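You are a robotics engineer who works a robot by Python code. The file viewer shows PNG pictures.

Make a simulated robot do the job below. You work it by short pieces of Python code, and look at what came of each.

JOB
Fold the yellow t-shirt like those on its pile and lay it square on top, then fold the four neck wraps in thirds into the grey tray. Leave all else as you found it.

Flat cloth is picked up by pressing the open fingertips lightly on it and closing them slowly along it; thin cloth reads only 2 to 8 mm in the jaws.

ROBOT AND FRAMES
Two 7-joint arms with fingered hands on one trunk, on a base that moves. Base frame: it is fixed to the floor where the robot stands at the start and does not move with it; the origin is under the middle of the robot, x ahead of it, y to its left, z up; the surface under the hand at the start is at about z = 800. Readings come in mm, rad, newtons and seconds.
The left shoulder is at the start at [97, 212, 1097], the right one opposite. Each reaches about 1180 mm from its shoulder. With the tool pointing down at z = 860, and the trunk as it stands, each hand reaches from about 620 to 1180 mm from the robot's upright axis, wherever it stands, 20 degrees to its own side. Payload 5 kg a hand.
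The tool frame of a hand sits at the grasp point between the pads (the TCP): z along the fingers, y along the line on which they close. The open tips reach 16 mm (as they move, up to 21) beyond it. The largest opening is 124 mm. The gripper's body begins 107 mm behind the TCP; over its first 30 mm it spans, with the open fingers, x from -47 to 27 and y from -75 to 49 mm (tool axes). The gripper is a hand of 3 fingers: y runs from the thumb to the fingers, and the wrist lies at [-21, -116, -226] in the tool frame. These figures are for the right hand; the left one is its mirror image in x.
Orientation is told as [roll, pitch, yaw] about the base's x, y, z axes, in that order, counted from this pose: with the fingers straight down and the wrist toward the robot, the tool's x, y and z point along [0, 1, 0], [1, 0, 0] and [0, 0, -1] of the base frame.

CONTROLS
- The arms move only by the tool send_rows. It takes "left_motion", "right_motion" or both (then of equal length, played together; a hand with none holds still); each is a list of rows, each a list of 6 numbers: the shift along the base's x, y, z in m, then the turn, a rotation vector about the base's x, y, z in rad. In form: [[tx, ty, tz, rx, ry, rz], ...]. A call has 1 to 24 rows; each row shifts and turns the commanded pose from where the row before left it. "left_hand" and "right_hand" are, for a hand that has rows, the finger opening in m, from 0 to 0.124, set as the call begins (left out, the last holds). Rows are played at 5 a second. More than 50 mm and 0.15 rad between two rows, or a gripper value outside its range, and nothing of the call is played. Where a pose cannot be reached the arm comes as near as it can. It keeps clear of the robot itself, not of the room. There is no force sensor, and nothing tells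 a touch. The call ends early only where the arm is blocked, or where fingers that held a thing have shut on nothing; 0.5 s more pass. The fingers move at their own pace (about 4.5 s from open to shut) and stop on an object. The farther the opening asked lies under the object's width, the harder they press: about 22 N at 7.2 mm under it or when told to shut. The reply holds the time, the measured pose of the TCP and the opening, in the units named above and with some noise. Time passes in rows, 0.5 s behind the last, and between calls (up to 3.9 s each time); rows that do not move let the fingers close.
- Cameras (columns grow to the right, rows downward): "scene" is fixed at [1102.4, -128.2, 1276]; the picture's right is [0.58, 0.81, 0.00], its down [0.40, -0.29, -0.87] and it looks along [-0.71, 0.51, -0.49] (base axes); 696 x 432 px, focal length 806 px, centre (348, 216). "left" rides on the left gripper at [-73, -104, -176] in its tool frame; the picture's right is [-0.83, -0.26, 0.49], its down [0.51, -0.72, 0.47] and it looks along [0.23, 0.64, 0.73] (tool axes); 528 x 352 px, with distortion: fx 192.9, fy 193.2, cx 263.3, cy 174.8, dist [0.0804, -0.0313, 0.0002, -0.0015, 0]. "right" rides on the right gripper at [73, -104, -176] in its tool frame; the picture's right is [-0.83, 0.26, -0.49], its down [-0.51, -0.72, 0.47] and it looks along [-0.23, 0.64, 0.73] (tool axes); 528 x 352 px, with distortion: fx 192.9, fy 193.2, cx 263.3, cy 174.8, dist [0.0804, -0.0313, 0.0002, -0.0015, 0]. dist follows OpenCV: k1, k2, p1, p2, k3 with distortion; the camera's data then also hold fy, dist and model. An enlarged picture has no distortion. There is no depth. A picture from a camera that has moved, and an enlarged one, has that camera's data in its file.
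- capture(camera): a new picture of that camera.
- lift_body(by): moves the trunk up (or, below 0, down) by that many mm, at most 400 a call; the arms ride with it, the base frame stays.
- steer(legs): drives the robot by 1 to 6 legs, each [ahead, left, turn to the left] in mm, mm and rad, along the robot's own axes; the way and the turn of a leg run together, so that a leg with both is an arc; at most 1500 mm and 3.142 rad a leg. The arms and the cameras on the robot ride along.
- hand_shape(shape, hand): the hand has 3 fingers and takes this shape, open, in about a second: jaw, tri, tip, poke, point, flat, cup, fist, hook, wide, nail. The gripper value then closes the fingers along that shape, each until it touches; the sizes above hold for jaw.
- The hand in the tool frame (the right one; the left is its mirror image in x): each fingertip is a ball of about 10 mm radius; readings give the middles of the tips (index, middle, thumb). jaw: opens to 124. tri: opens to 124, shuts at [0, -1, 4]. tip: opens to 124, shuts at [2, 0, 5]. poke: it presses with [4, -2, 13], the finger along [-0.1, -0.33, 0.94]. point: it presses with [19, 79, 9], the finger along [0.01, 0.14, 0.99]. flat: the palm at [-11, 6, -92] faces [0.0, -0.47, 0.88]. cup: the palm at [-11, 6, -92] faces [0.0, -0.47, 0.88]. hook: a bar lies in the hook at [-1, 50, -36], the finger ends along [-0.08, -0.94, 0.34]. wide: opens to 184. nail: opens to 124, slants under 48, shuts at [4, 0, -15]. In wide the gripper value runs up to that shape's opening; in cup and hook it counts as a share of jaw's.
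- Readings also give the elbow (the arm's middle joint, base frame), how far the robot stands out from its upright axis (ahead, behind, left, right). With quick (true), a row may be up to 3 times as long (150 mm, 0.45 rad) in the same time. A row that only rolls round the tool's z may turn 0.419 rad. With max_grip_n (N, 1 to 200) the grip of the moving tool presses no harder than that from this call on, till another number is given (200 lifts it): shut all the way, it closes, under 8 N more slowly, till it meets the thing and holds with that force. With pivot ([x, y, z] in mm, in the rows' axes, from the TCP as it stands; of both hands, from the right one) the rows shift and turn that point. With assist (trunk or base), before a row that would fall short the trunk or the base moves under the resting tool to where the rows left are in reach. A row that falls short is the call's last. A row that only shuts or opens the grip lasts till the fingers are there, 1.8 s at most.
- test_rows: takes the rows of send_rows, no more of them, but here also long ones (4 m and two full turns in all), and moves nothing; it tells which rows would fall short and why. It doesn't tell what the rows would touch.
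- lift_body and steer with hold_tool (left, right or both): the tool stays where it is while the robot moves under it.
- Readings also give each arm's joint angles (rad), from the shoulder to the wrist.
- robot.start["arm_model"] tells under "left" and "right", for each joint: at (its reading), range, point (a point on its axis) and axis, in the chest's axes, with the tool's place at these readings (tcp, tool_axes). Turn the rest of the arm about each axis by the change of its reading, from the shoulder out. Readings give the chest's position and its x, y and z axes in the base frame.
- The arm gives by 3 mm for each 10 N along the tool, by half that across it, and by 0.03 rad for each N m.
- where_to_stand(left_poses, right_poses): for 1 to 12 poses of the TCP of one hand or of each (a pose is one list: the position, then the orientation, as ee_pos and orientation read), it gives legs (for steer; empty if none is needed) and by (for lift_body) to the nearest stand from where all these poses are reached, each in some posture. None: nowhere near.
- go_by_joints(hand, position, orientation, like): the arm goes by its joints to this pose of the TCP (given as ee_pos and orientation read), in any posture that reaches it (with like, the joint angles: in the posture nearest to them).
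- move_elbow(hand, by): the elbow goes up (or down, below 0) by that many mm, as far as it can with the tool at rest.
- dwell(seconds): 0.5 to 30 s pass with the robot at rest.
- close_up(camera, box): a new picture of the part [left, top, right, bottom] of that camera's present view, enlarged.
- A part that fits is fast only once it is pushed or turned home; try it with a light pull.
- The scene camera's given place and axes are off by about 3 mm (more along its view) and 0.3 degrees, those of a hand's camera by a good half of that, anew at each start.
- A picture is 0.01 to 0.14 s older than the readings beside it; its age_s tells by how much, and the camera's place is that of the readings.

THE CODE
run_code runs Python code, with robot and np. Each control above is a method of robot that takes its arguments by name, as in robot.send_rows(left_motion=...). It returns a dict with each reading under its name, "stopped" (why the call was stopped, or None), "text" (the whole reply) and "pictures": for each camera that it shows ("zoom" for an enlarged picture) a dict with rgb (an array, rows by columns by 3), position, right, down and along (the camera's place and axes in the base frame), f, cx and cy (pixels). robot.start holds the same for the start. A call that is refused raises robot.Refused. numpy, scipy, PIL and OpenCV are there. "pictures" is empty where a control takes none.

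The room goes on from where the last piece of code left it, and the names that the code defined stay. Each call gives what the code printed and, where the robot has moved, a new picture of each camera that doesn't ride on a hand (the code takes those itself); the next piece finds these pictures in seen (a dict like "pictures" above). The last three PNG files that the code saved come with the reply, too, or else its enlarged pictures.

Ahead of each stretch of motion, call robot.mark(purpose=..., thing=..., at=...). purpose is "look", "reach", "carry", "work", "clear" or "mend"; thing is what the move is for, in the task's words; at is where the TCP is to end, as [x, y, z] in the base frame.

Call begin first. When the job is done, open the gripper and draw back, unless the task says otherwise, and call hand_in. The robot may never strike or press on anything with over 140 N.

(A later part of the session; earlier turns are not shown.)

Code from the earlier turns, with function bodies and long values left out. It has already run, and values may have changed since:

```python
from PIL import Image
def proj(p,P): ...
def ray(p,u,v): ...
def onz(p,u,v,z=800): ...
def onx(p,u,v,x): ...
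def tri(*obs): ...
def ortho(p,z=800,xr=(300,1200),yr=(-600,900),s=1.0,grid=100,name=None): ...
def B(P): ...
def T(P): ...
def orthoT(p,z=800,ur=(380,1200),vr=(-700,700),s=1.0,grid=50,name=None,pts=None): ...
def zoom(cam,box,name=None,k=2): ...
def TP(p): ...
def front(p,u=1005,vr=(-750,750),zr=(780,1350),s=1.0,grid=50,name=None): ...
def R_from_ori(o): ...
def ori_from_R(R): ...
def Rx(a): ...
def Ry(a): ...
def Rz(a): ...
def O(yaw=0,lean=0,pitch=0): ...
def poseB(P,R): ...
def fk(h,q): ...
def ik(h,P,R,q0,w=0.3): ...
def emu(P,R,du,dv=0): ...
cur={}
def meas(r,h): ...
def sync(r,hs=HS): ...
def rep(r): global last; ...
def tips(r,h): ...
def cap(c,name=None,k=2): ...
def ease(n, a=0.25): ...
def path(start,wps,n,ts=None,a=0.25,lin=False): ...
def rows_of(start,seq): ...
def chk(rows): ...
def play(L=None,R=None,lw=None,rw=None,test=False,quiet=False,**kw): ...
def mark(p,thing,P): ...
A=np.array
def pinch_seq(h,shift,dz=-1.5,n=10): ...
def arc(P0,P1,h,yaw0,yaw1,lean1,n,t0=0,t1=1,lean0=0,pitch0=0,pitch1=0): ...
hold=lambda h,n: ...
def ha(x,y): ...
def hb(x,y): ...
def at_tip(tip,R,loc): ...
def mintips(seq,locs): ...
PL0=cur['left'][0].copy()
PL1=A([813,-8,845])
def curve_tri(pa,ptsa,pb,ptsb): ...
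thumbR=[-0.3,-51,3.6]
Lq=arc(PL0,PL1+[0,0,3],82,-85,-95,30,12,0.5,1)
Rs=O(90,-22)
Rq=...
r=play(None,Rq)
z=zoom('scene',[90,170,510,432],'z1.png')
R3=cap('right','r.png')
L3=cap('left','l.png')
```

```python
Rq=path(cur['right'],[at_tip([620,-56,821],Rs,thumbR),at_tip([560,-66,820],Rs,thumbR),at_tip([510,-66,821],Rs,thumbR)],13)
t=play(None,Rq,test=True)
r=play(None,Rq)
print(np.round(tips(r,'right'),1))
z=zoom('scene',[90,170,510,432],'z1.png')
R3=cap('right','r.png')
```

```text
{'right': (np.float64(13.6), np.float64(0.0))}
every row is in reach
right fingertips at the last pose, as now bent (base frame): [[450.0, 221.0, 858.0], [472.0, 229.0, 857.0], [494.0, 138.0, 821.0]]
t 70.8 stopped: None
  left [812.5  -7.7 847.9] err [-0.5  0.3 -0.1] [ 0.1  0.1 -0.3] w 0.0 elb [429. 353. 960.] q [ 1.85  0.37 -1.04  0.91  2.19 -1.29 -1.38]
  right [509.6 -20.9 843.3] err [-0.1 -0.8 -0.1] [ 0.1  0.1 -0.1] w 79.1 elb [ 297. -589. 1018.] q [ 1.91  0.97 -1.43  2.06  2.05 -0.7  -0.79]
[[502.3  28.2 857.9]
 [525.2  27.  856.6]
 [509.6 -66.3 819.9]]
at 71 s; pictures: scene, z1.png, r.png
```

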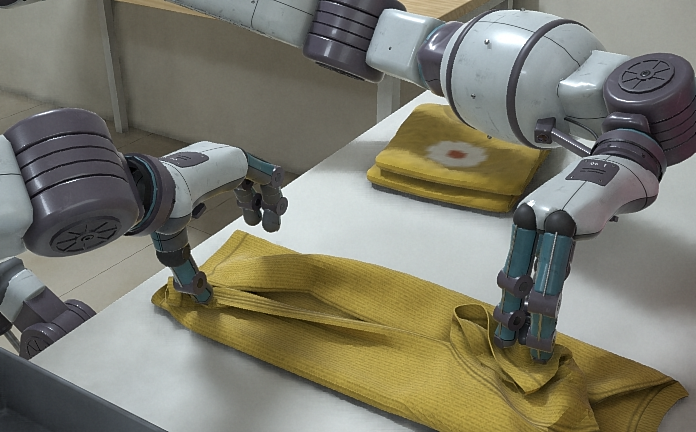

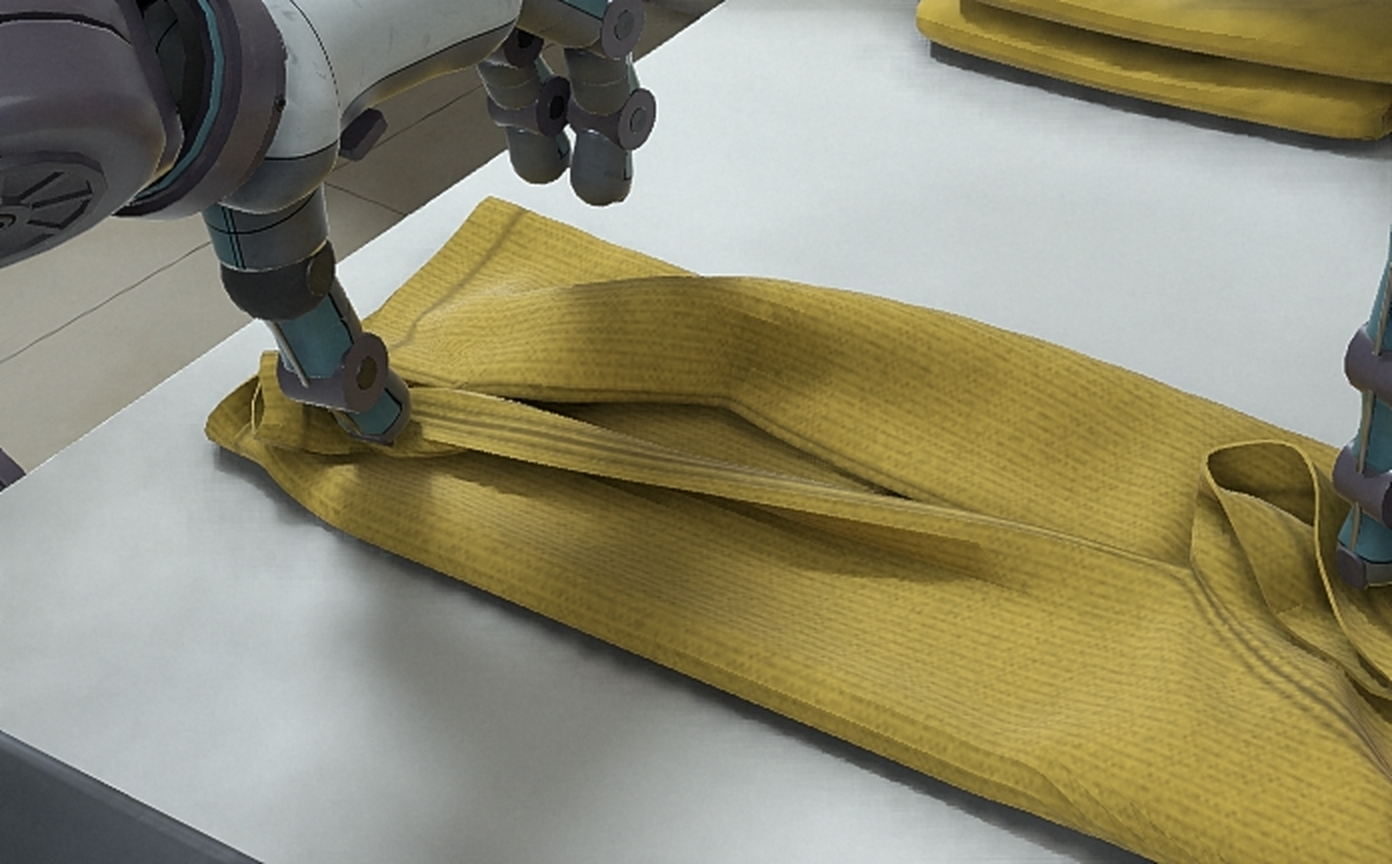

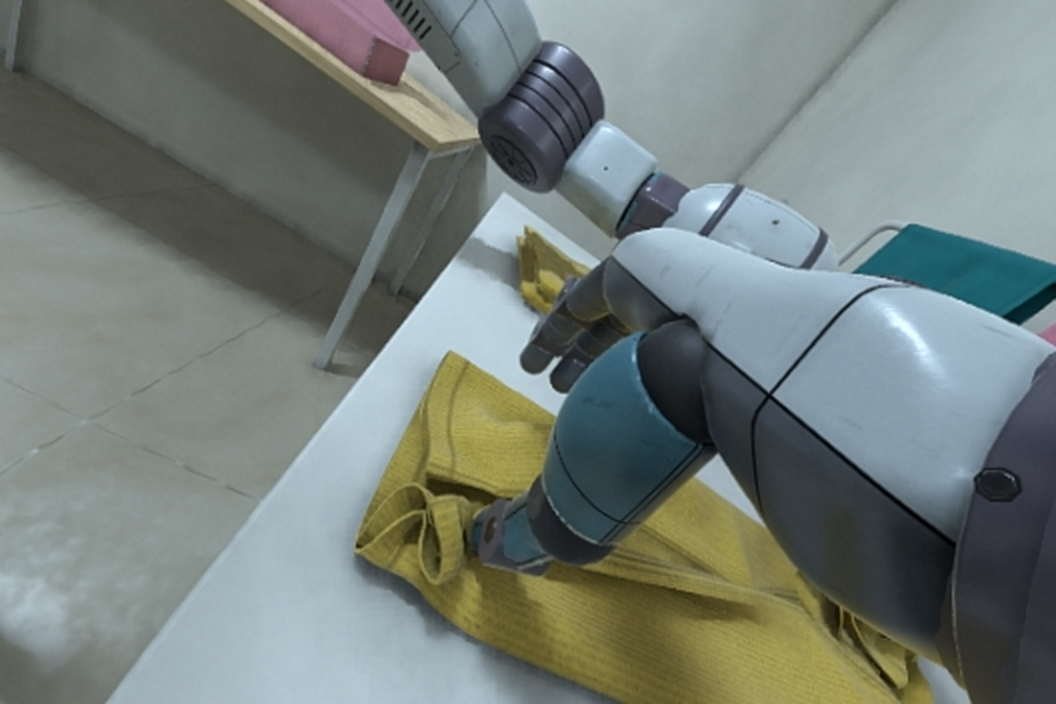

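```python
z=zoom('scene',[140,255,280,342],'z1.png')
zr=zoom('right',[165,225,275,310],'z2.png')
zl=zoom('left',[380,20,528,140],'z3.png')
```

```text
at 71 s; pictures: z1.png, z2.png, z3.png
```

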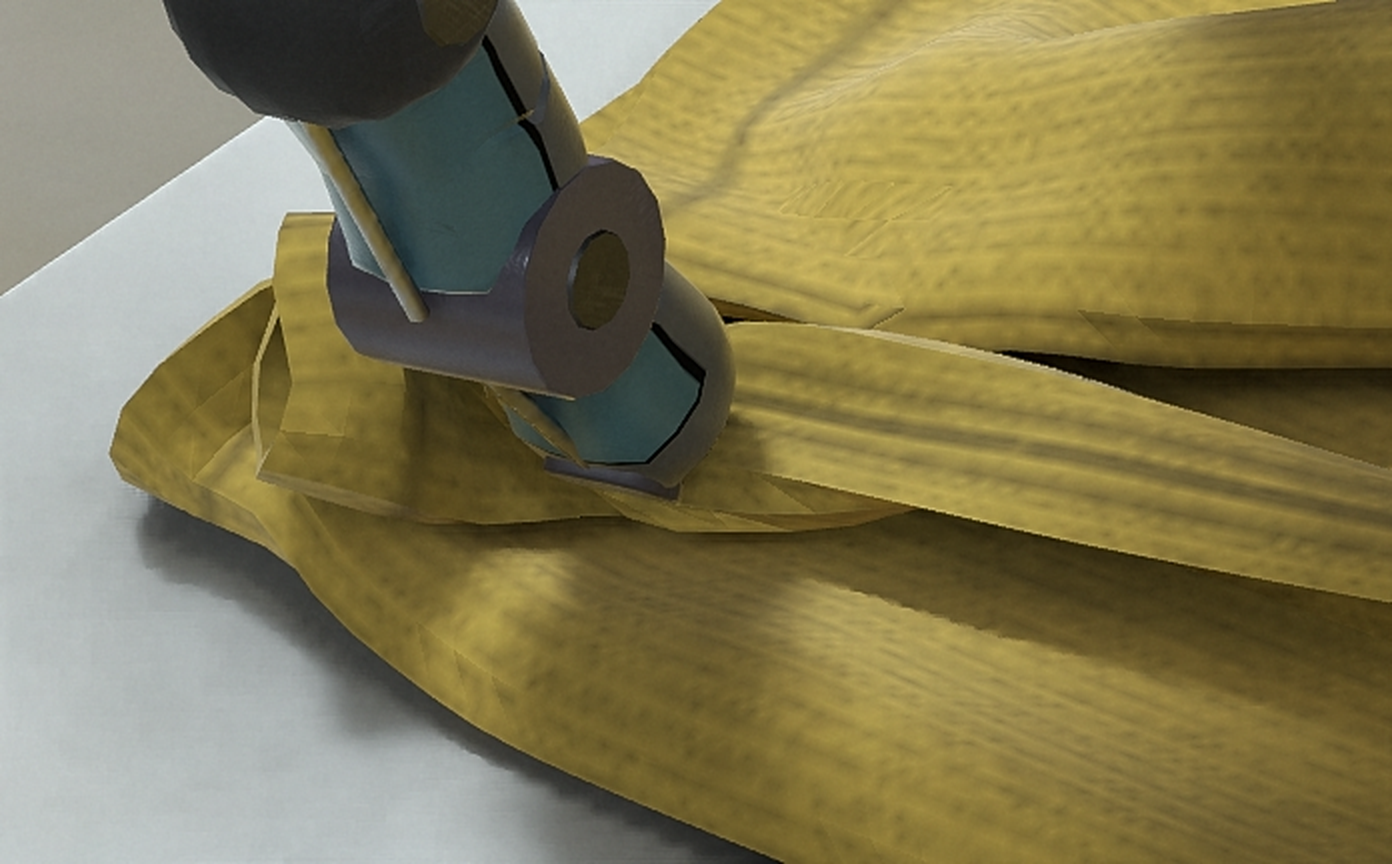

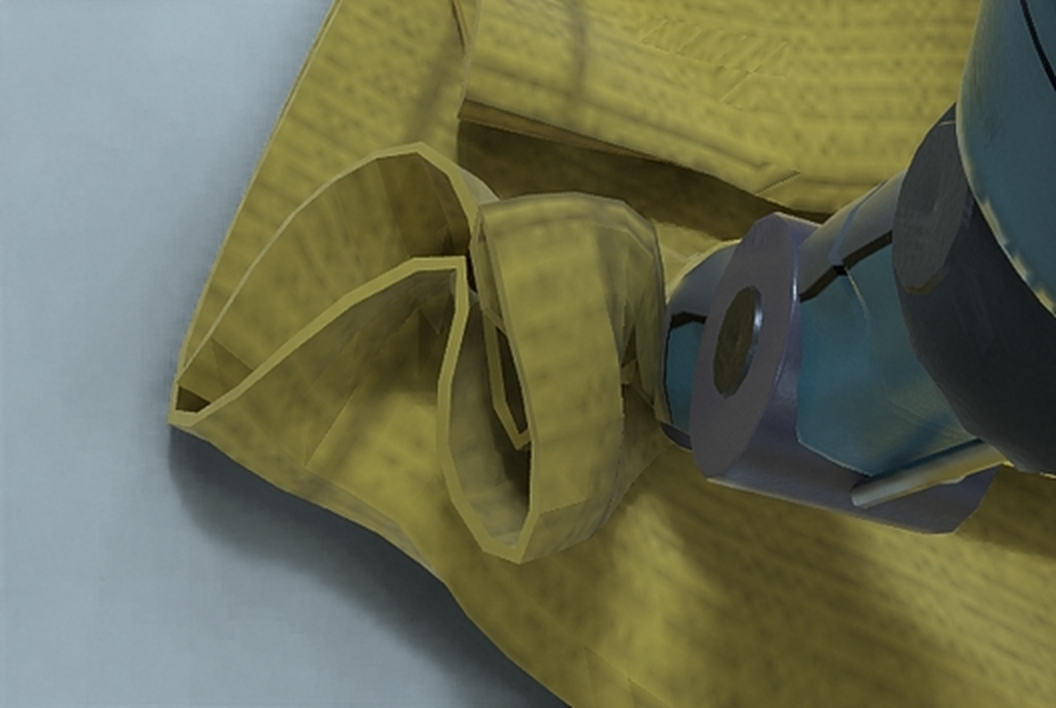

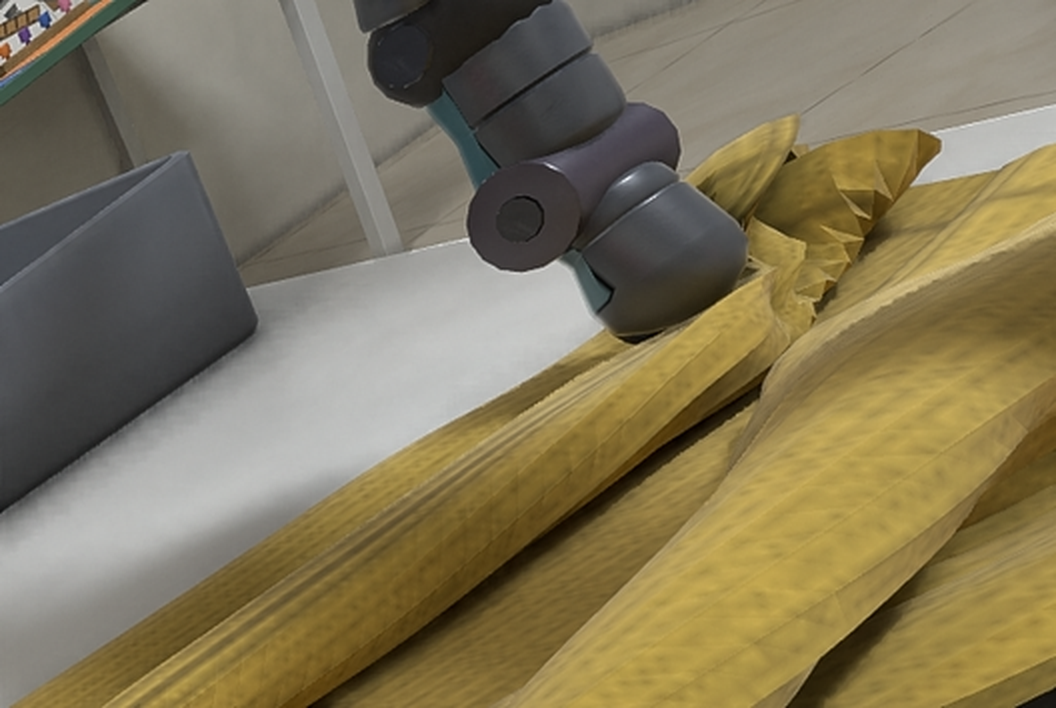

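```python
Rq=path(cur['right'],[at_tip([506,-62,846],Rs,thumbR),at_tip([498,-100,856],Rs,thumbR),at_tip([494,-130,842],Rs,thumbR)],9)
r=play(None,Rq)
z=zoom('scene',[130,230,390,392],'z1.png')
R3=cap('right','r.png');zr=zoom('right',[165,175,295,275],'z2.png')
```

```text
t 73.1 stopped: None
  left [812.4  -7.5 847.9] err [-0.6  0.5 -0.1] [ 0.1  0.1 -0.3] w 0.0 elb [429. 353. 960.] q [ 1.85  0.37 -1.04  0.91  2.19 -1.29 -1.38]
  right [493.1 -85.  864.2] err [-0.6 -1.  -0.2] [ 0.2  0.1 -0.1] w 79.1 elb [ 244. -628. 1030.] q [ 1.88  1.11 -1.36  2.1   2.15 -0.78 -0.89]
at 73 s; pictures: scene, z1.png, r.png, z2.png
```

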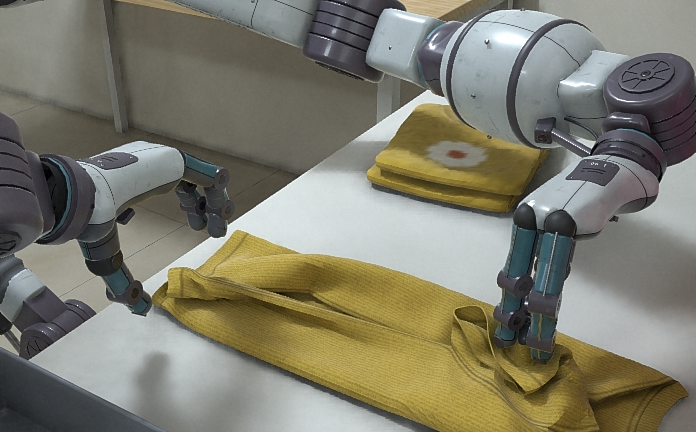

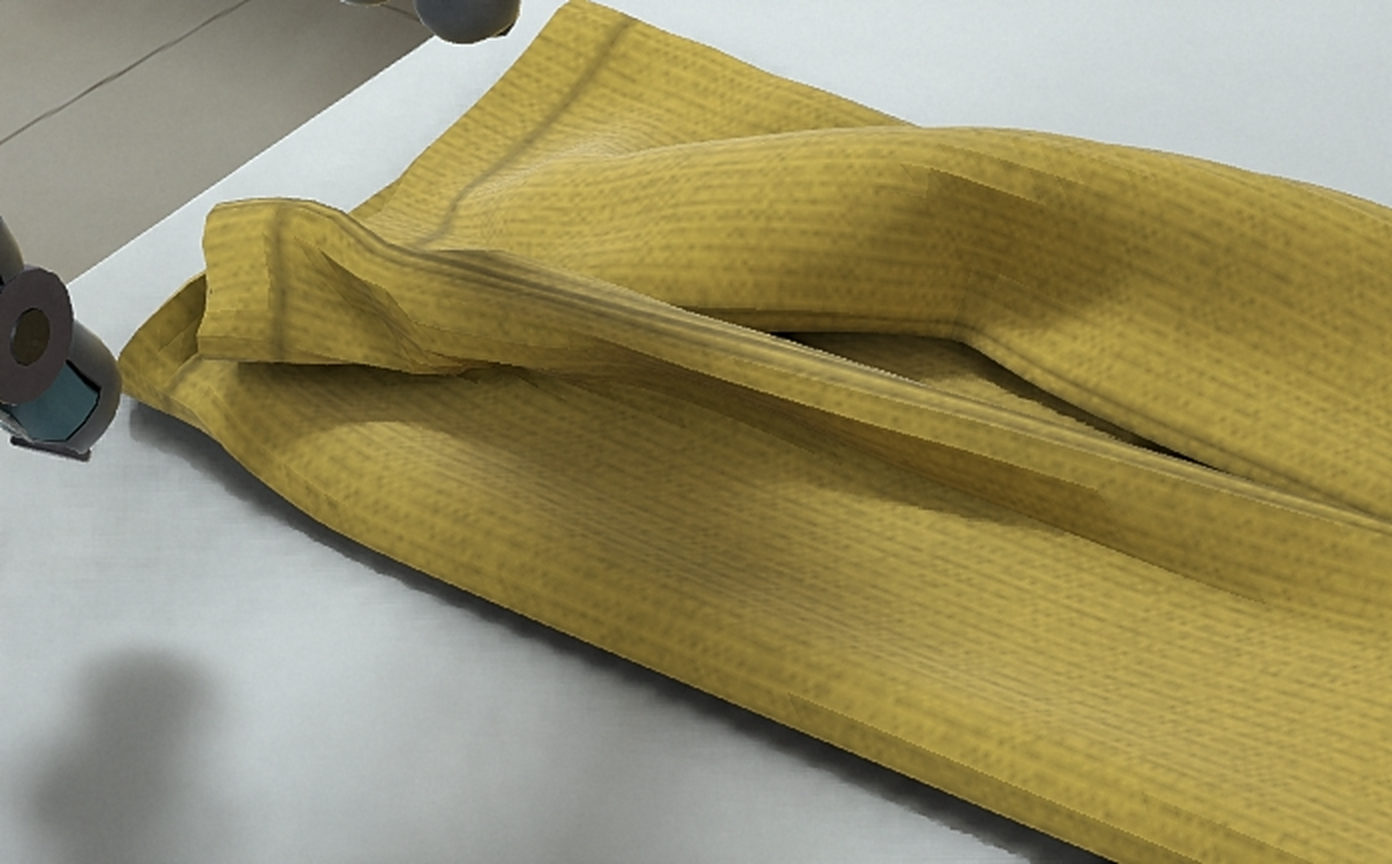

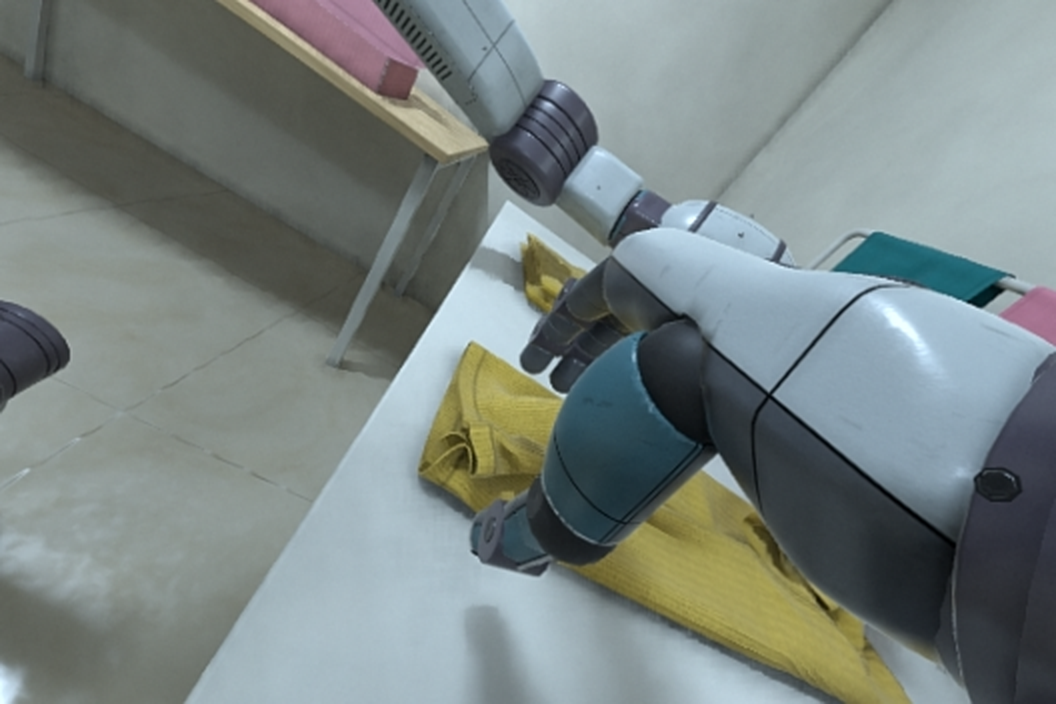

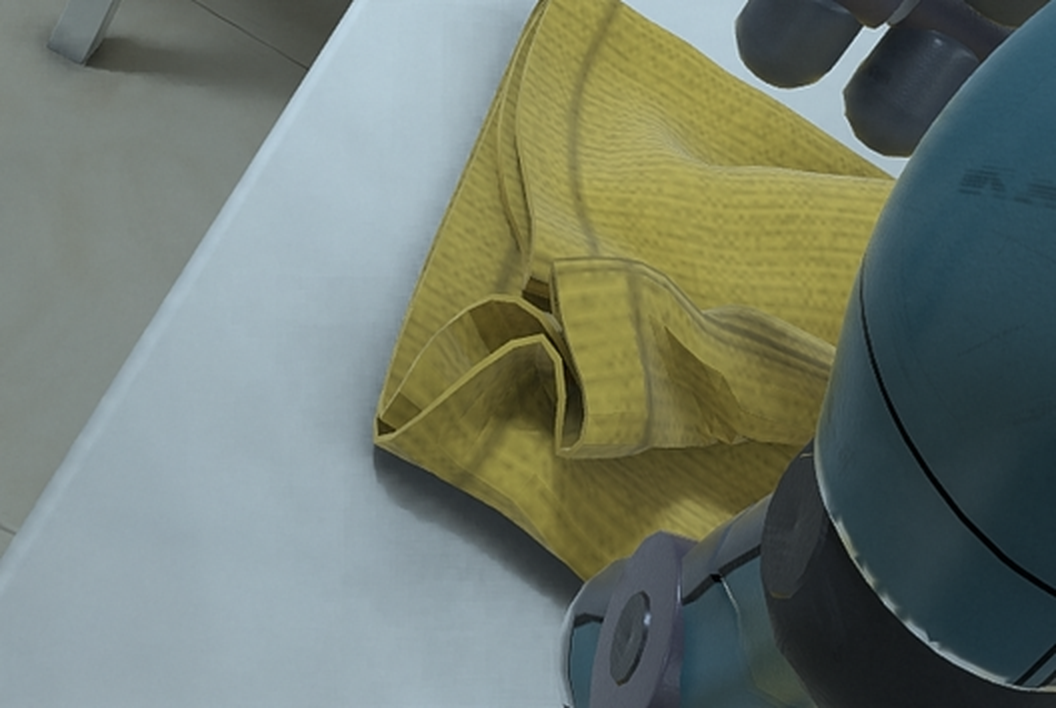

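```python
for nm,a,b in [('corner',(208,208),(555,260)),('lip',(200,355),(562,455)),('foldhem',(120,358),(376,438)),('edge',(410,250),(705,315))]:
    X,e=tri((z,a[0]/2,a[1]/2),(zr,b[0]/2,b[1]/2));print(nm,np.round(T(X)),e)
print([np.round(T(onz(z,x/2,y/2,803))) for x,y in [(220,450),(330,535),(600,650),(1100,860)]])
```

```text
corner [467. -72. 838.] [1.1, 1.1]
lip [482. -93. 823.] [0.6, 0.6]
foldhem [456. -90. 809.] [1.7, 1.7]
edge [500. -55. 830.] [0.5, 0.5]
[array([485., -94., 803.]), array([ 519., -103.,  803.]), array([ 580., -104.,  803.]), array([ 681., -104.,  803.])]
at 73 s; pictures: none, as the robot has not moved
```

```python
Rg=O(90,25)
Rq=path(cur['right'],[(A([486,-66,872]),O(90,5)),(A([481,-64,852]),O(90,20)),(A([480,-66,839]),Rg)],10)
t=play(None,Rq,test=True)
mark('mend','yellow t-shirt',Rq[-1][0])
r=play(None,Rq,rw=45)
print(np.round(tips(r,'right'),1))
z=zoom('scene',[130,215,330,339],'z1.png')
zr=zoom('right',[195,165,325,275],'z2.png')
```

```text
{'right': (np.float64(10.5), np.float64(0.1))}
every row is in reach
right fingertips at the last pose, as now bent (base frame): [[443.0, 162.0, 813.0], [464.0, 171.0, 814.0], [486.0, 82.0, 857.0]]
t 75.5 stopped: None
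  left [812.5  -7.6 848.2] err [-0.5  0.4  0.2] [ 0.1  0.1 -0.3] w 0.0 elb [429. 353. 960.] q [ 1.85  0.37 -1.04  0.91  2.19 -1.29 -1.38]
  right [479.4 -66.6 838.3] err [-0.6 -0.6 -0.7] [ 0.1  0.1 -0.2] w 45.2 elb [ 387. -504. 1120.] q [ 2.26  0.73 -1.66  2.1   1.63 -1.3  -0.18]
[[470.5 -39.3 821. ]
 [494.4 -39.8 820.1]
 [479.1 -98.  848.7]]
at 75 s; pictures: scene, z1.png, z2.png
```

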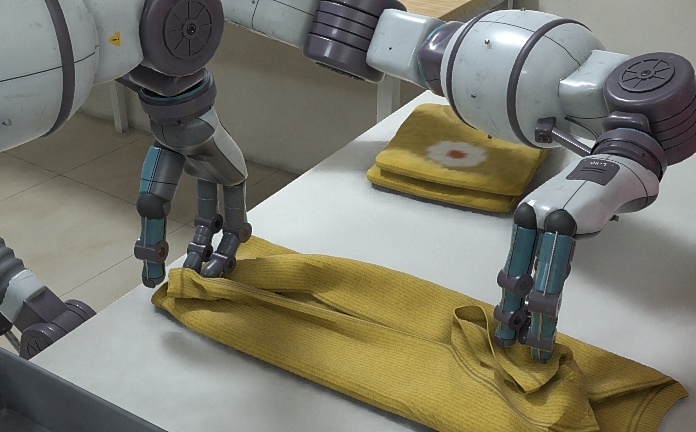

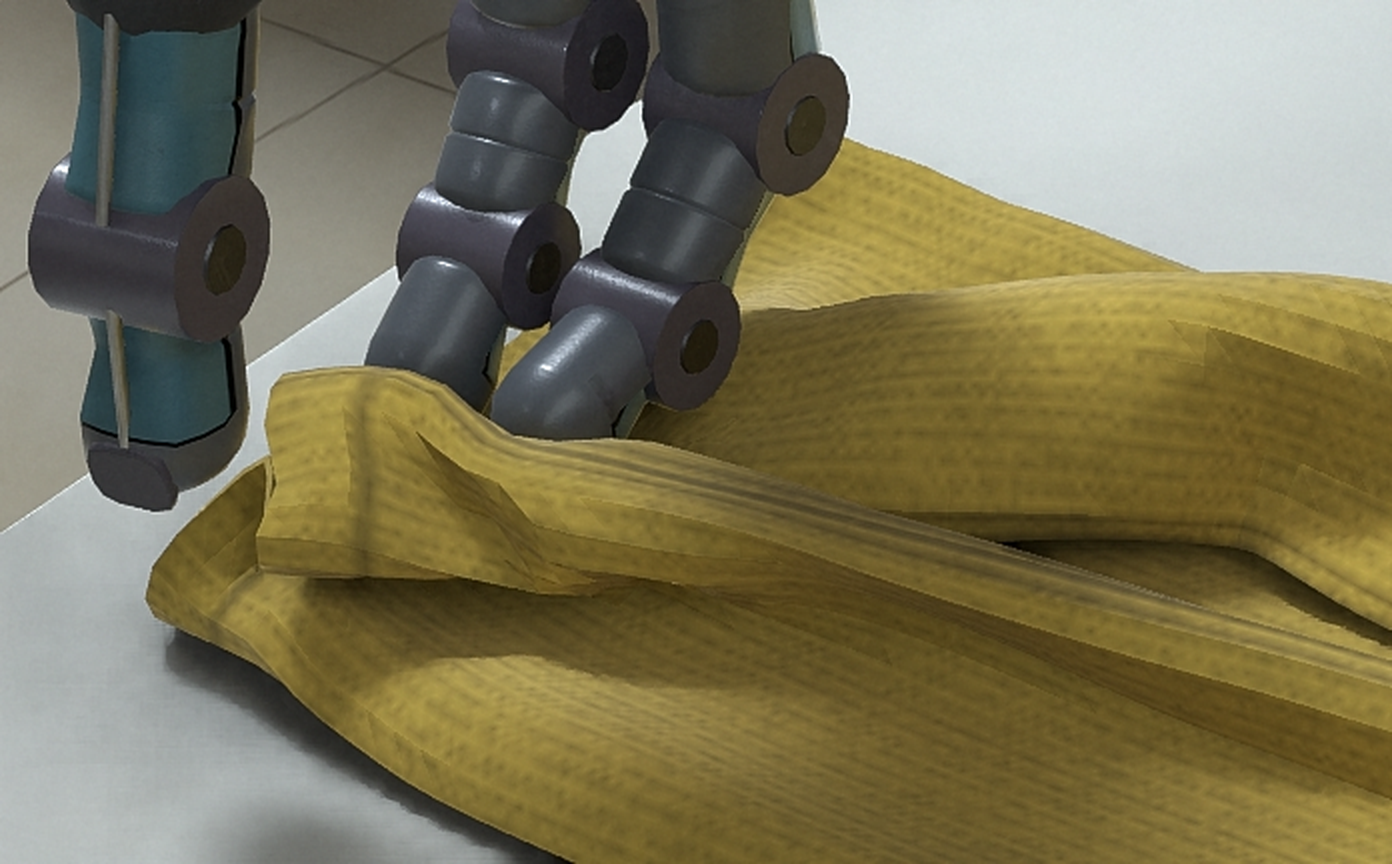

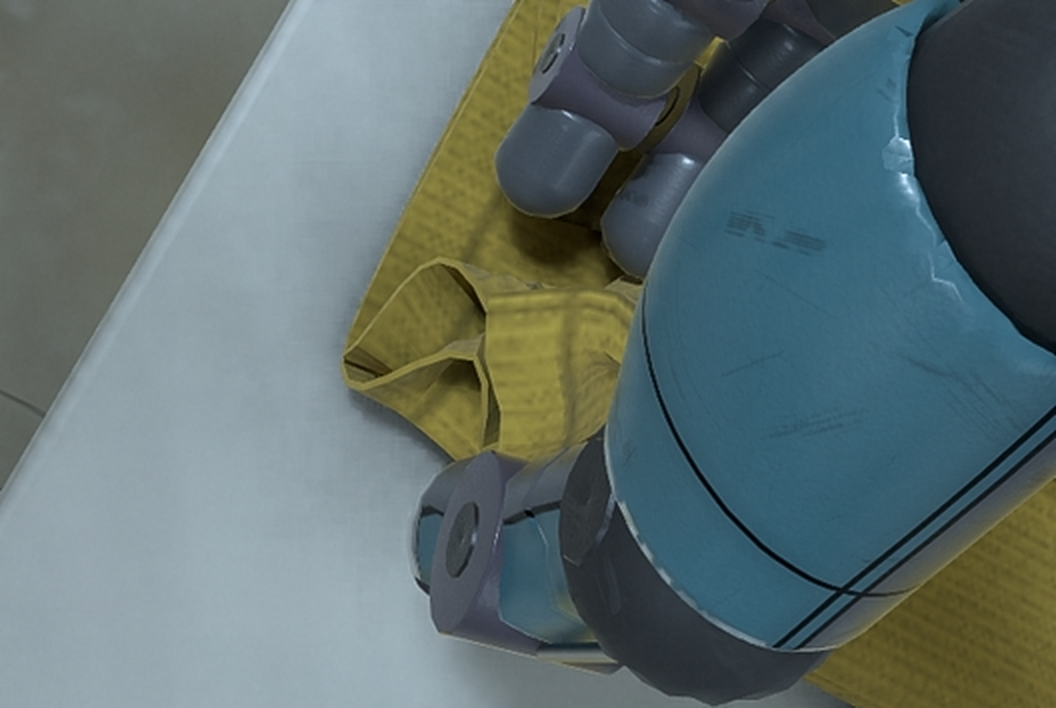

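```python
Rq=path(cur['right'],[(A([481,-70,836]),Rg)],9,a=0)
r=play(None,Rq,rw=0)
print(np.round(tips(r,'right'),1),r['right_fingertips'])
z=zoom('scene',[130,215,330,339],'z1.png')
zr=zoom('right',[195,165,325,275],'z2.png')
```

```text
t 79.9 stopped: None
  left [812.5  -7.6 848. ] err [-0.5  0.4  0. ] [ 0.1  0.1 -0.3] w 0.0 elb [429. 353. 959.] q [ 1.85  0.37 -1.04  0.91  2.19 -1.29 -1.38]
  right [480.5 -70.6 836.2] err [-0.5 -0.6  0.2] [ 0.2 -0.  -0. ] w 0.0 elb [ 384. -507. 1118.] q [ 2.26  0.74 -1.66  2.1   1.63 -1.3  -0.19]
[[471.  -66.4 828.2]
 [496.2 -72.7 833.9]
 [481.1 -75.3 835.4]] [[9.5, 7.1, 5.5], [-15.7, -1.0, 3.0], [-0.6, -4.0, 2.7]]
at 80 s; pictures: scene, z1.png, z2.png
```

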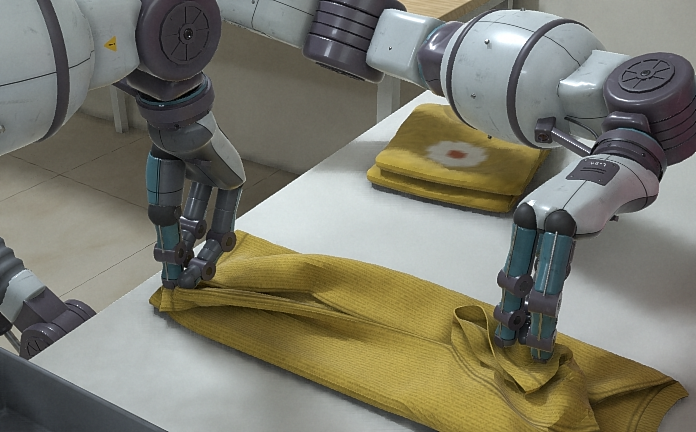

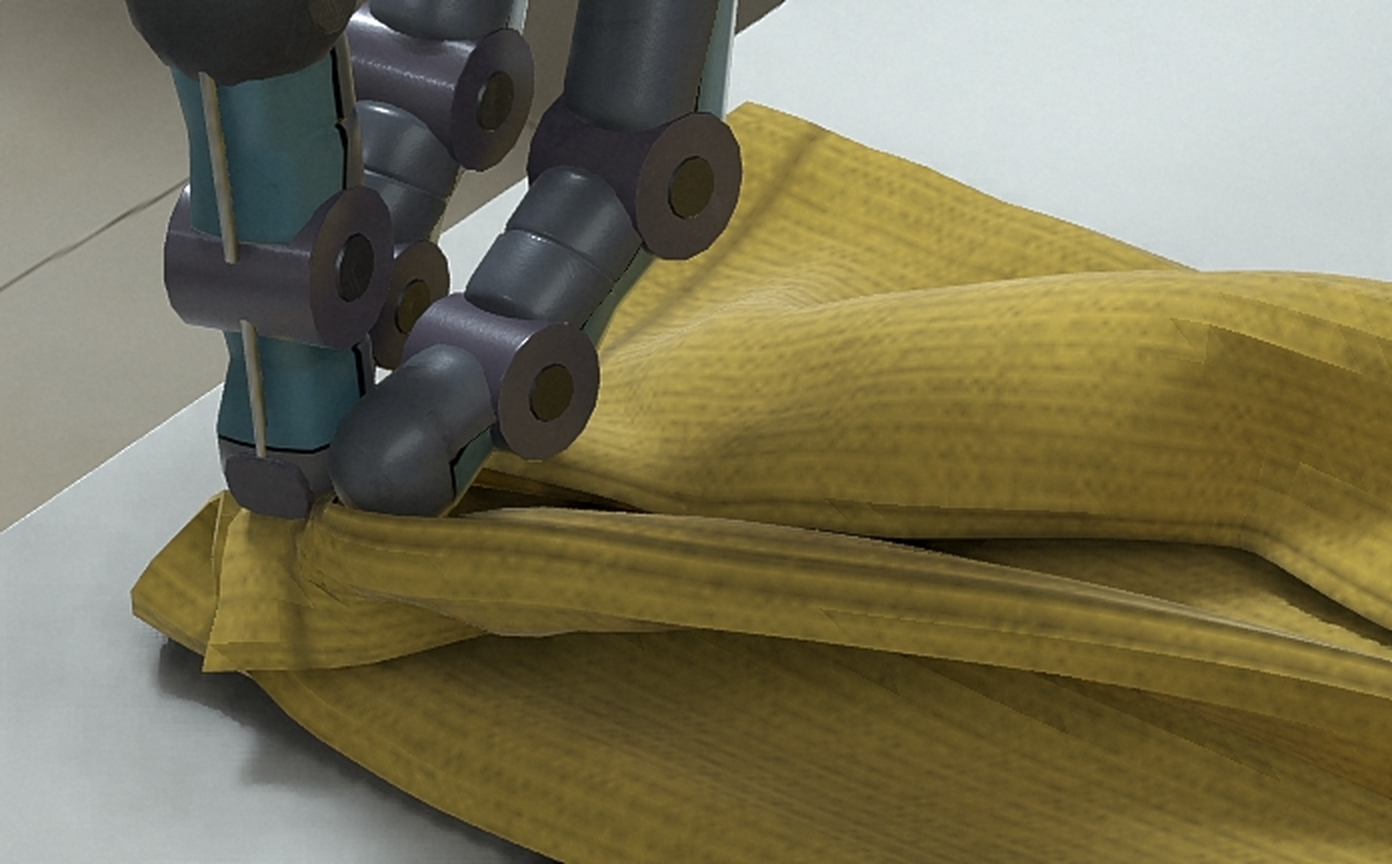

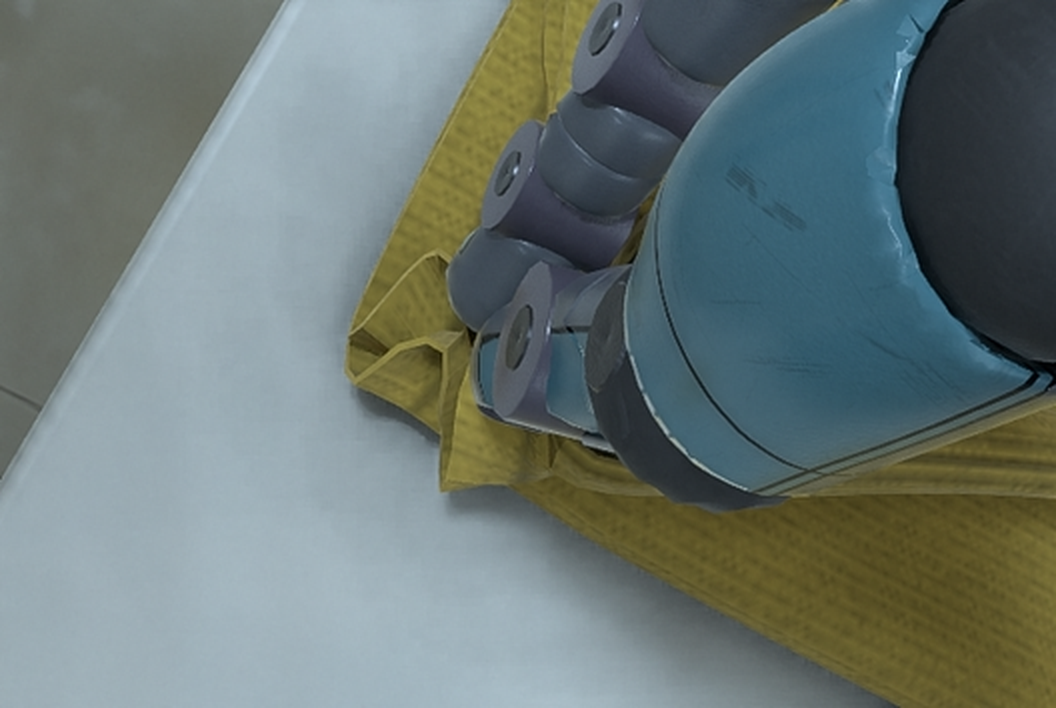

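```python
Rq=path(cur['right'],[(A([478,-45,842]),O(90,32)),(A([473,-14,836]),O(90,40))],9)
r=play(None,Rq)
z=zoom('scene',[130,200,390,362],'z1.png')
zr=zoom('right',[195,165,365,305],'z2.png')
```

```text
t 82.2 stopped: None
  left [812.5  -7.6 848. ] err [-0.5  0.4  0. ] [ 0.1  0.1 -0.3] w 0.0 elb [429. 353. 960.] q [ 1.85  0.37 -1.04  0.91  2.19 -1.29 -1.38]
  right [472.4 -14.8 836. ] err [-0.6 -0.8  0. ] [-0.1  0.  -0.2] w 0.0 elb [ 446. -394. 1145.] q [ 2.31  0.46 -1.74  2.    1.62 -1.48 -0.02]
at 82 s; pictures: scene, z1.png, z2.png
```

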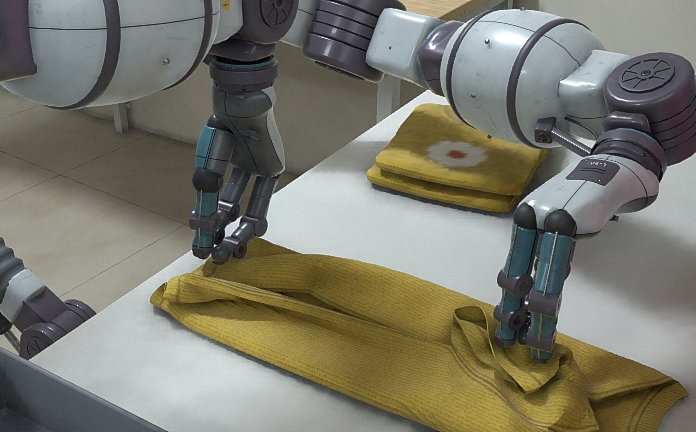

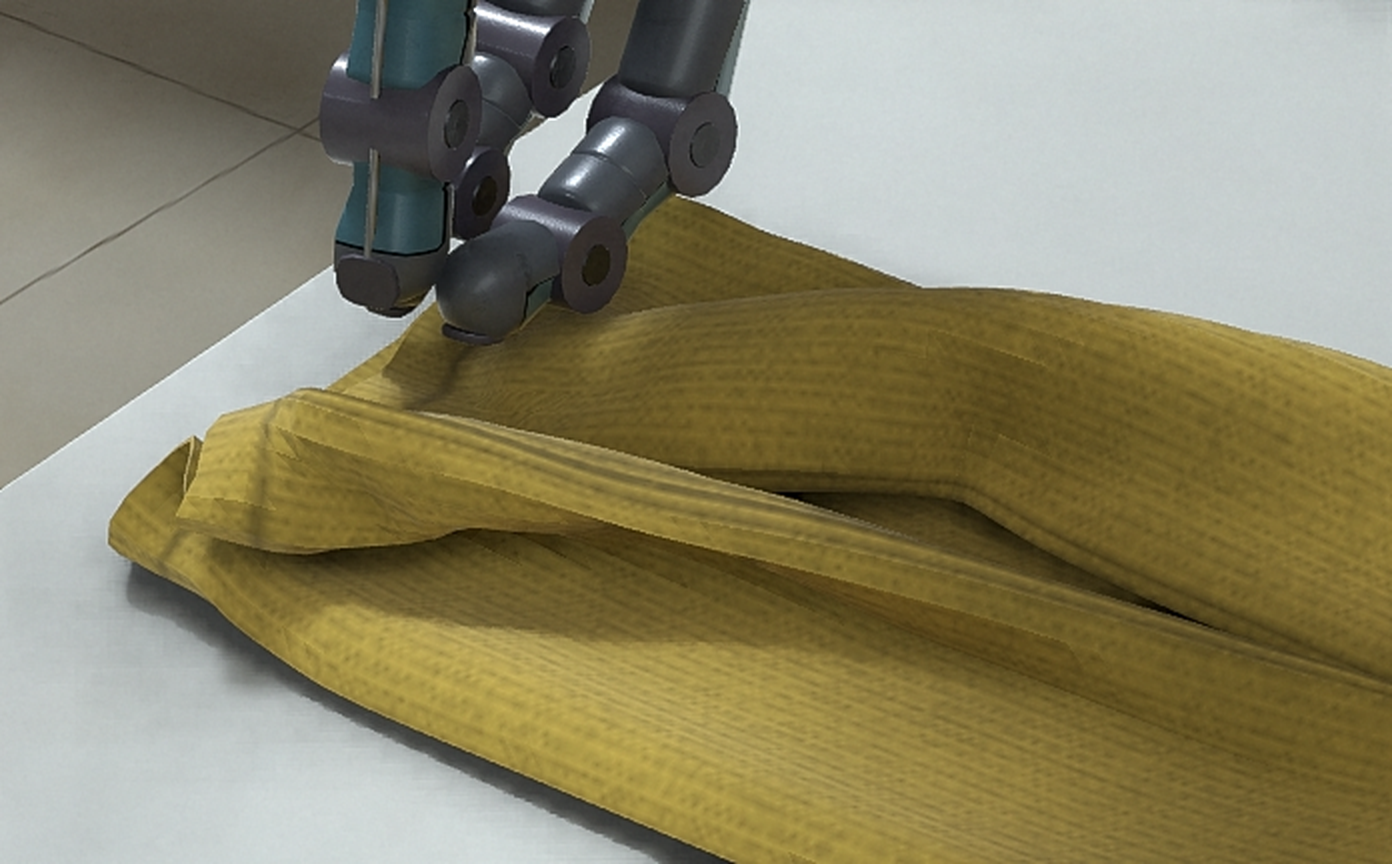

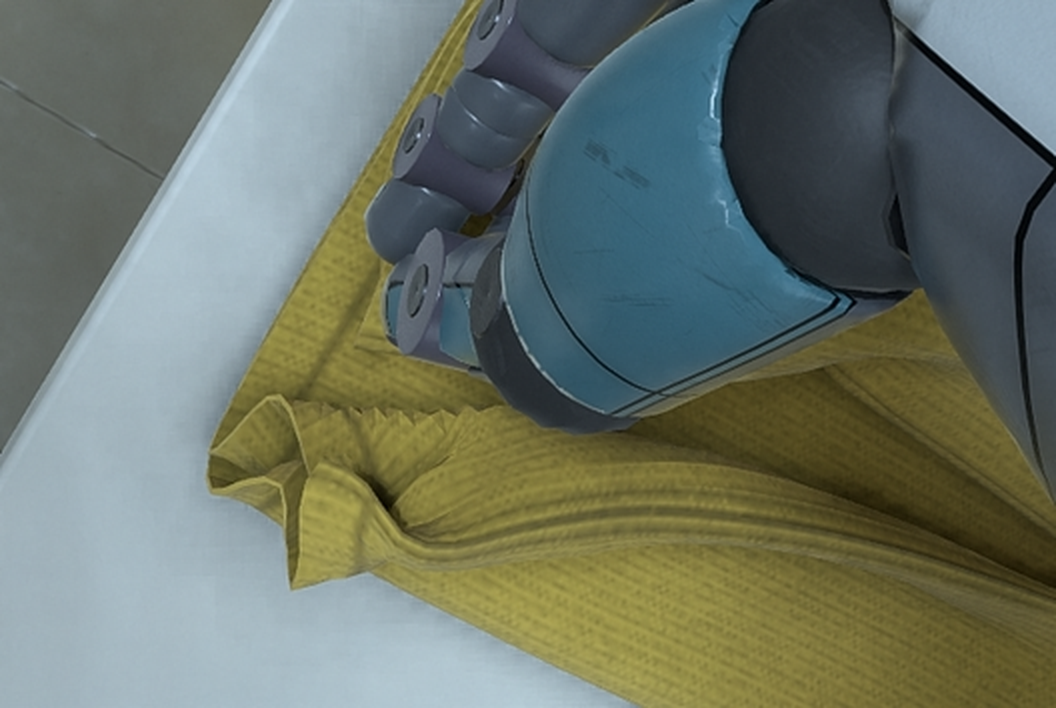

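```python
thumbR=[-0.3,-41,3.6];Rs=O(90,-22)
Rq=path(cur['right'],[(A([478,-45,868]),O(90,15)),at_tip([486,-125,856],O(90,-12),thumbR),at_tip([487,-124,826],Rs,thumbR)],14)
Rq+=path(Rq[-1],[at_tip([486,-98,823],Rs,thumbR),at_tip([484,-62,827],Rs,thumbR),at_tip([480,-25,827],Rs,thumbR),at_tip([476,0,826],Rs,thumbR)],10)
t=play(None,Rq,test=True)
r=play(None,Rq,rw=60)
z=zoom('scene',[130,200,390,362],'z1.png')
zr=zoom('right',[165,195,365,352],'z2.png')
```

```text
{'right': (np.float64(15.3), np.float64(0.094))}
every row is in reach
right fingertips at the last pose, as now bent (base frame): [[412.0, 223.0, 843.0], [436.0, 230.0, 843.0], [426.0, 214.0, 840.0]]
t 87.5 stopped: None
  left [812.5  -7.6 848.1] err [-0.5  0.4  0.1] [ 0.1  0.1 -0.3] w 0.0 elb [429. 353. 960.] q [ 1.85  0.37 -1.04  0.91  2.19 -1.29 -1.38]
  right [475.3  35.6 844.6] err [-0.4 -1.  -0.1] [ 0.   0.2 -0.2] w 59.5 elb [ 326. -565. 1023.] q [ 1.96  0.9  -1.5   2.14  1.87 -0.61 -0.57]
at 89 s; pictures: scene, z1.png, z2.png
```

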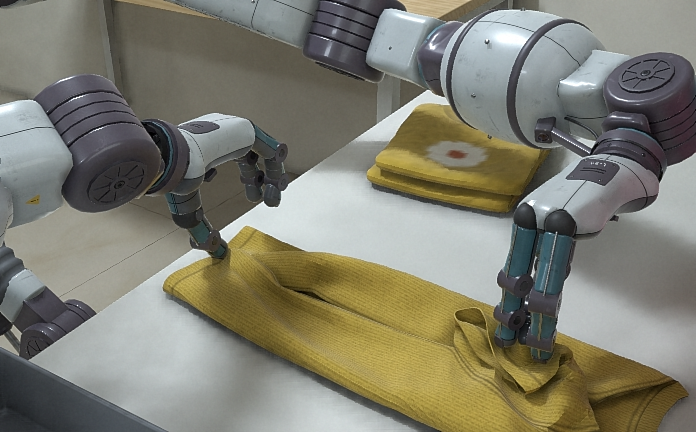

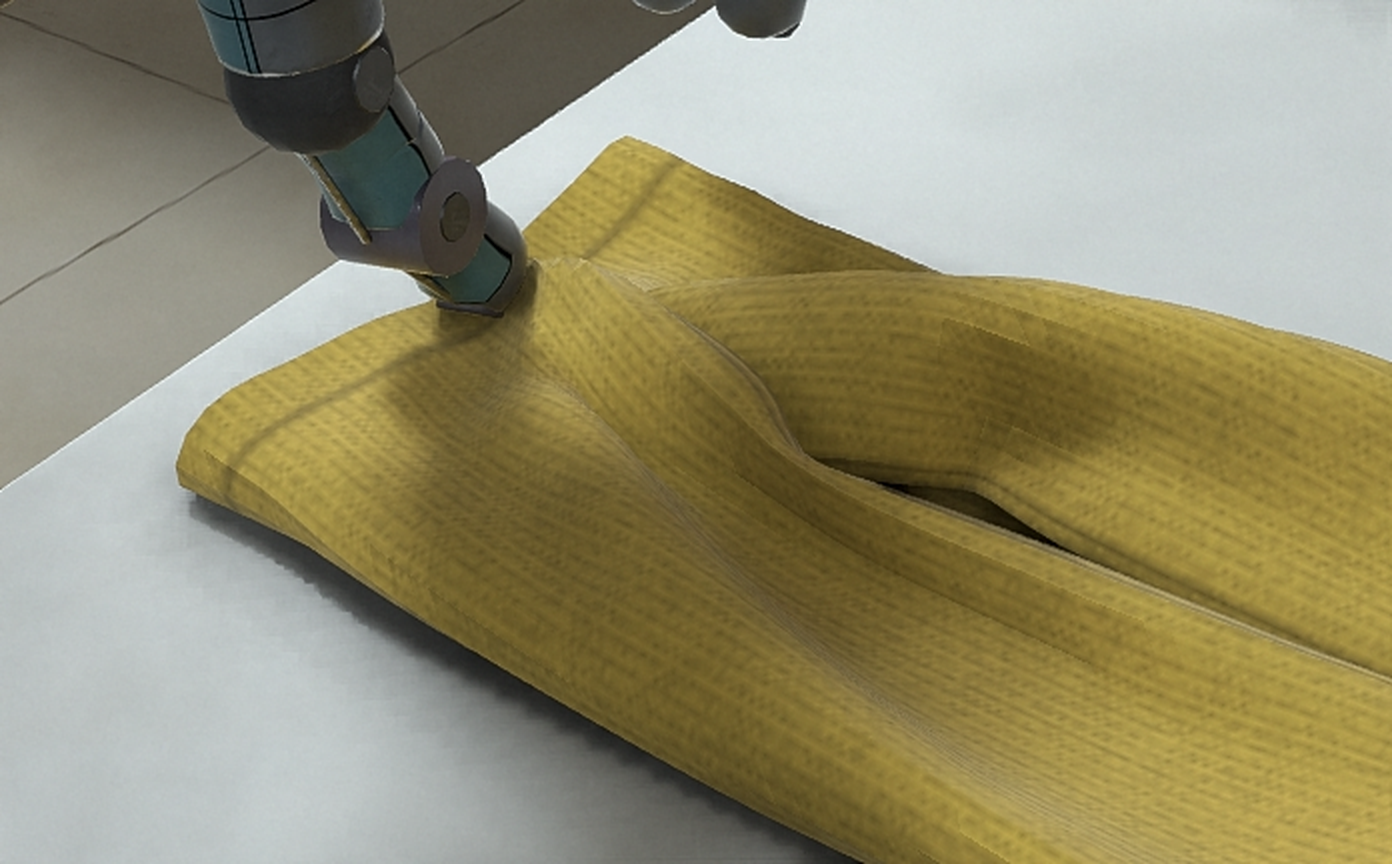

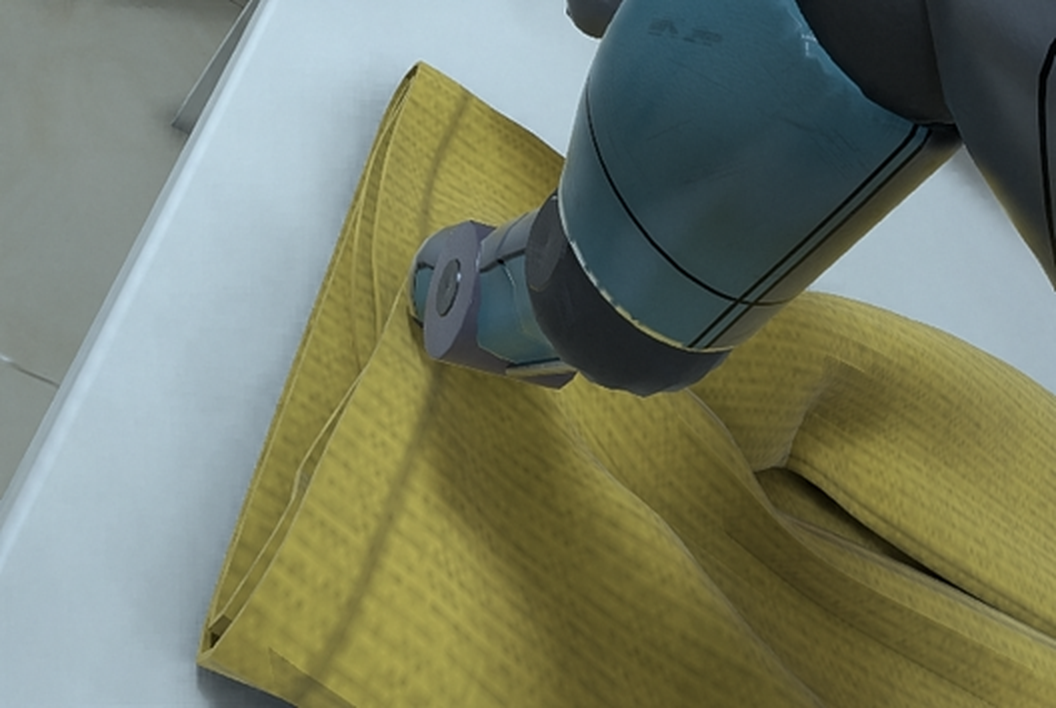

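```python
for nm,a,b in [('hemR',(178,482),(200,662)),('hemL',(628,137),(418,63))]:
    X,e=tri((z,a[0]/2,a[1]/2),(zr,b[0]/2,b[1]/2));print(nm,np.round(T(X)),e)
S3=seen['scene']
a=orthoT(S3,804,(400,1000),(-200,200),1.5);b=orthoT(S3,814,(400,1000),(-200,200),1.5)
Image.fromarray(np.hstack([a,b])).save('o1.png')
zc=zoom('scene',[420,270,696,432],'z2.png')
```

```text
hemR [451. -67. 804.] [0.9, 0.9]
hemL [458.  64. 817.] [0.4, 0.4]
at 93 s; pictures: o1.png, z2.png
```

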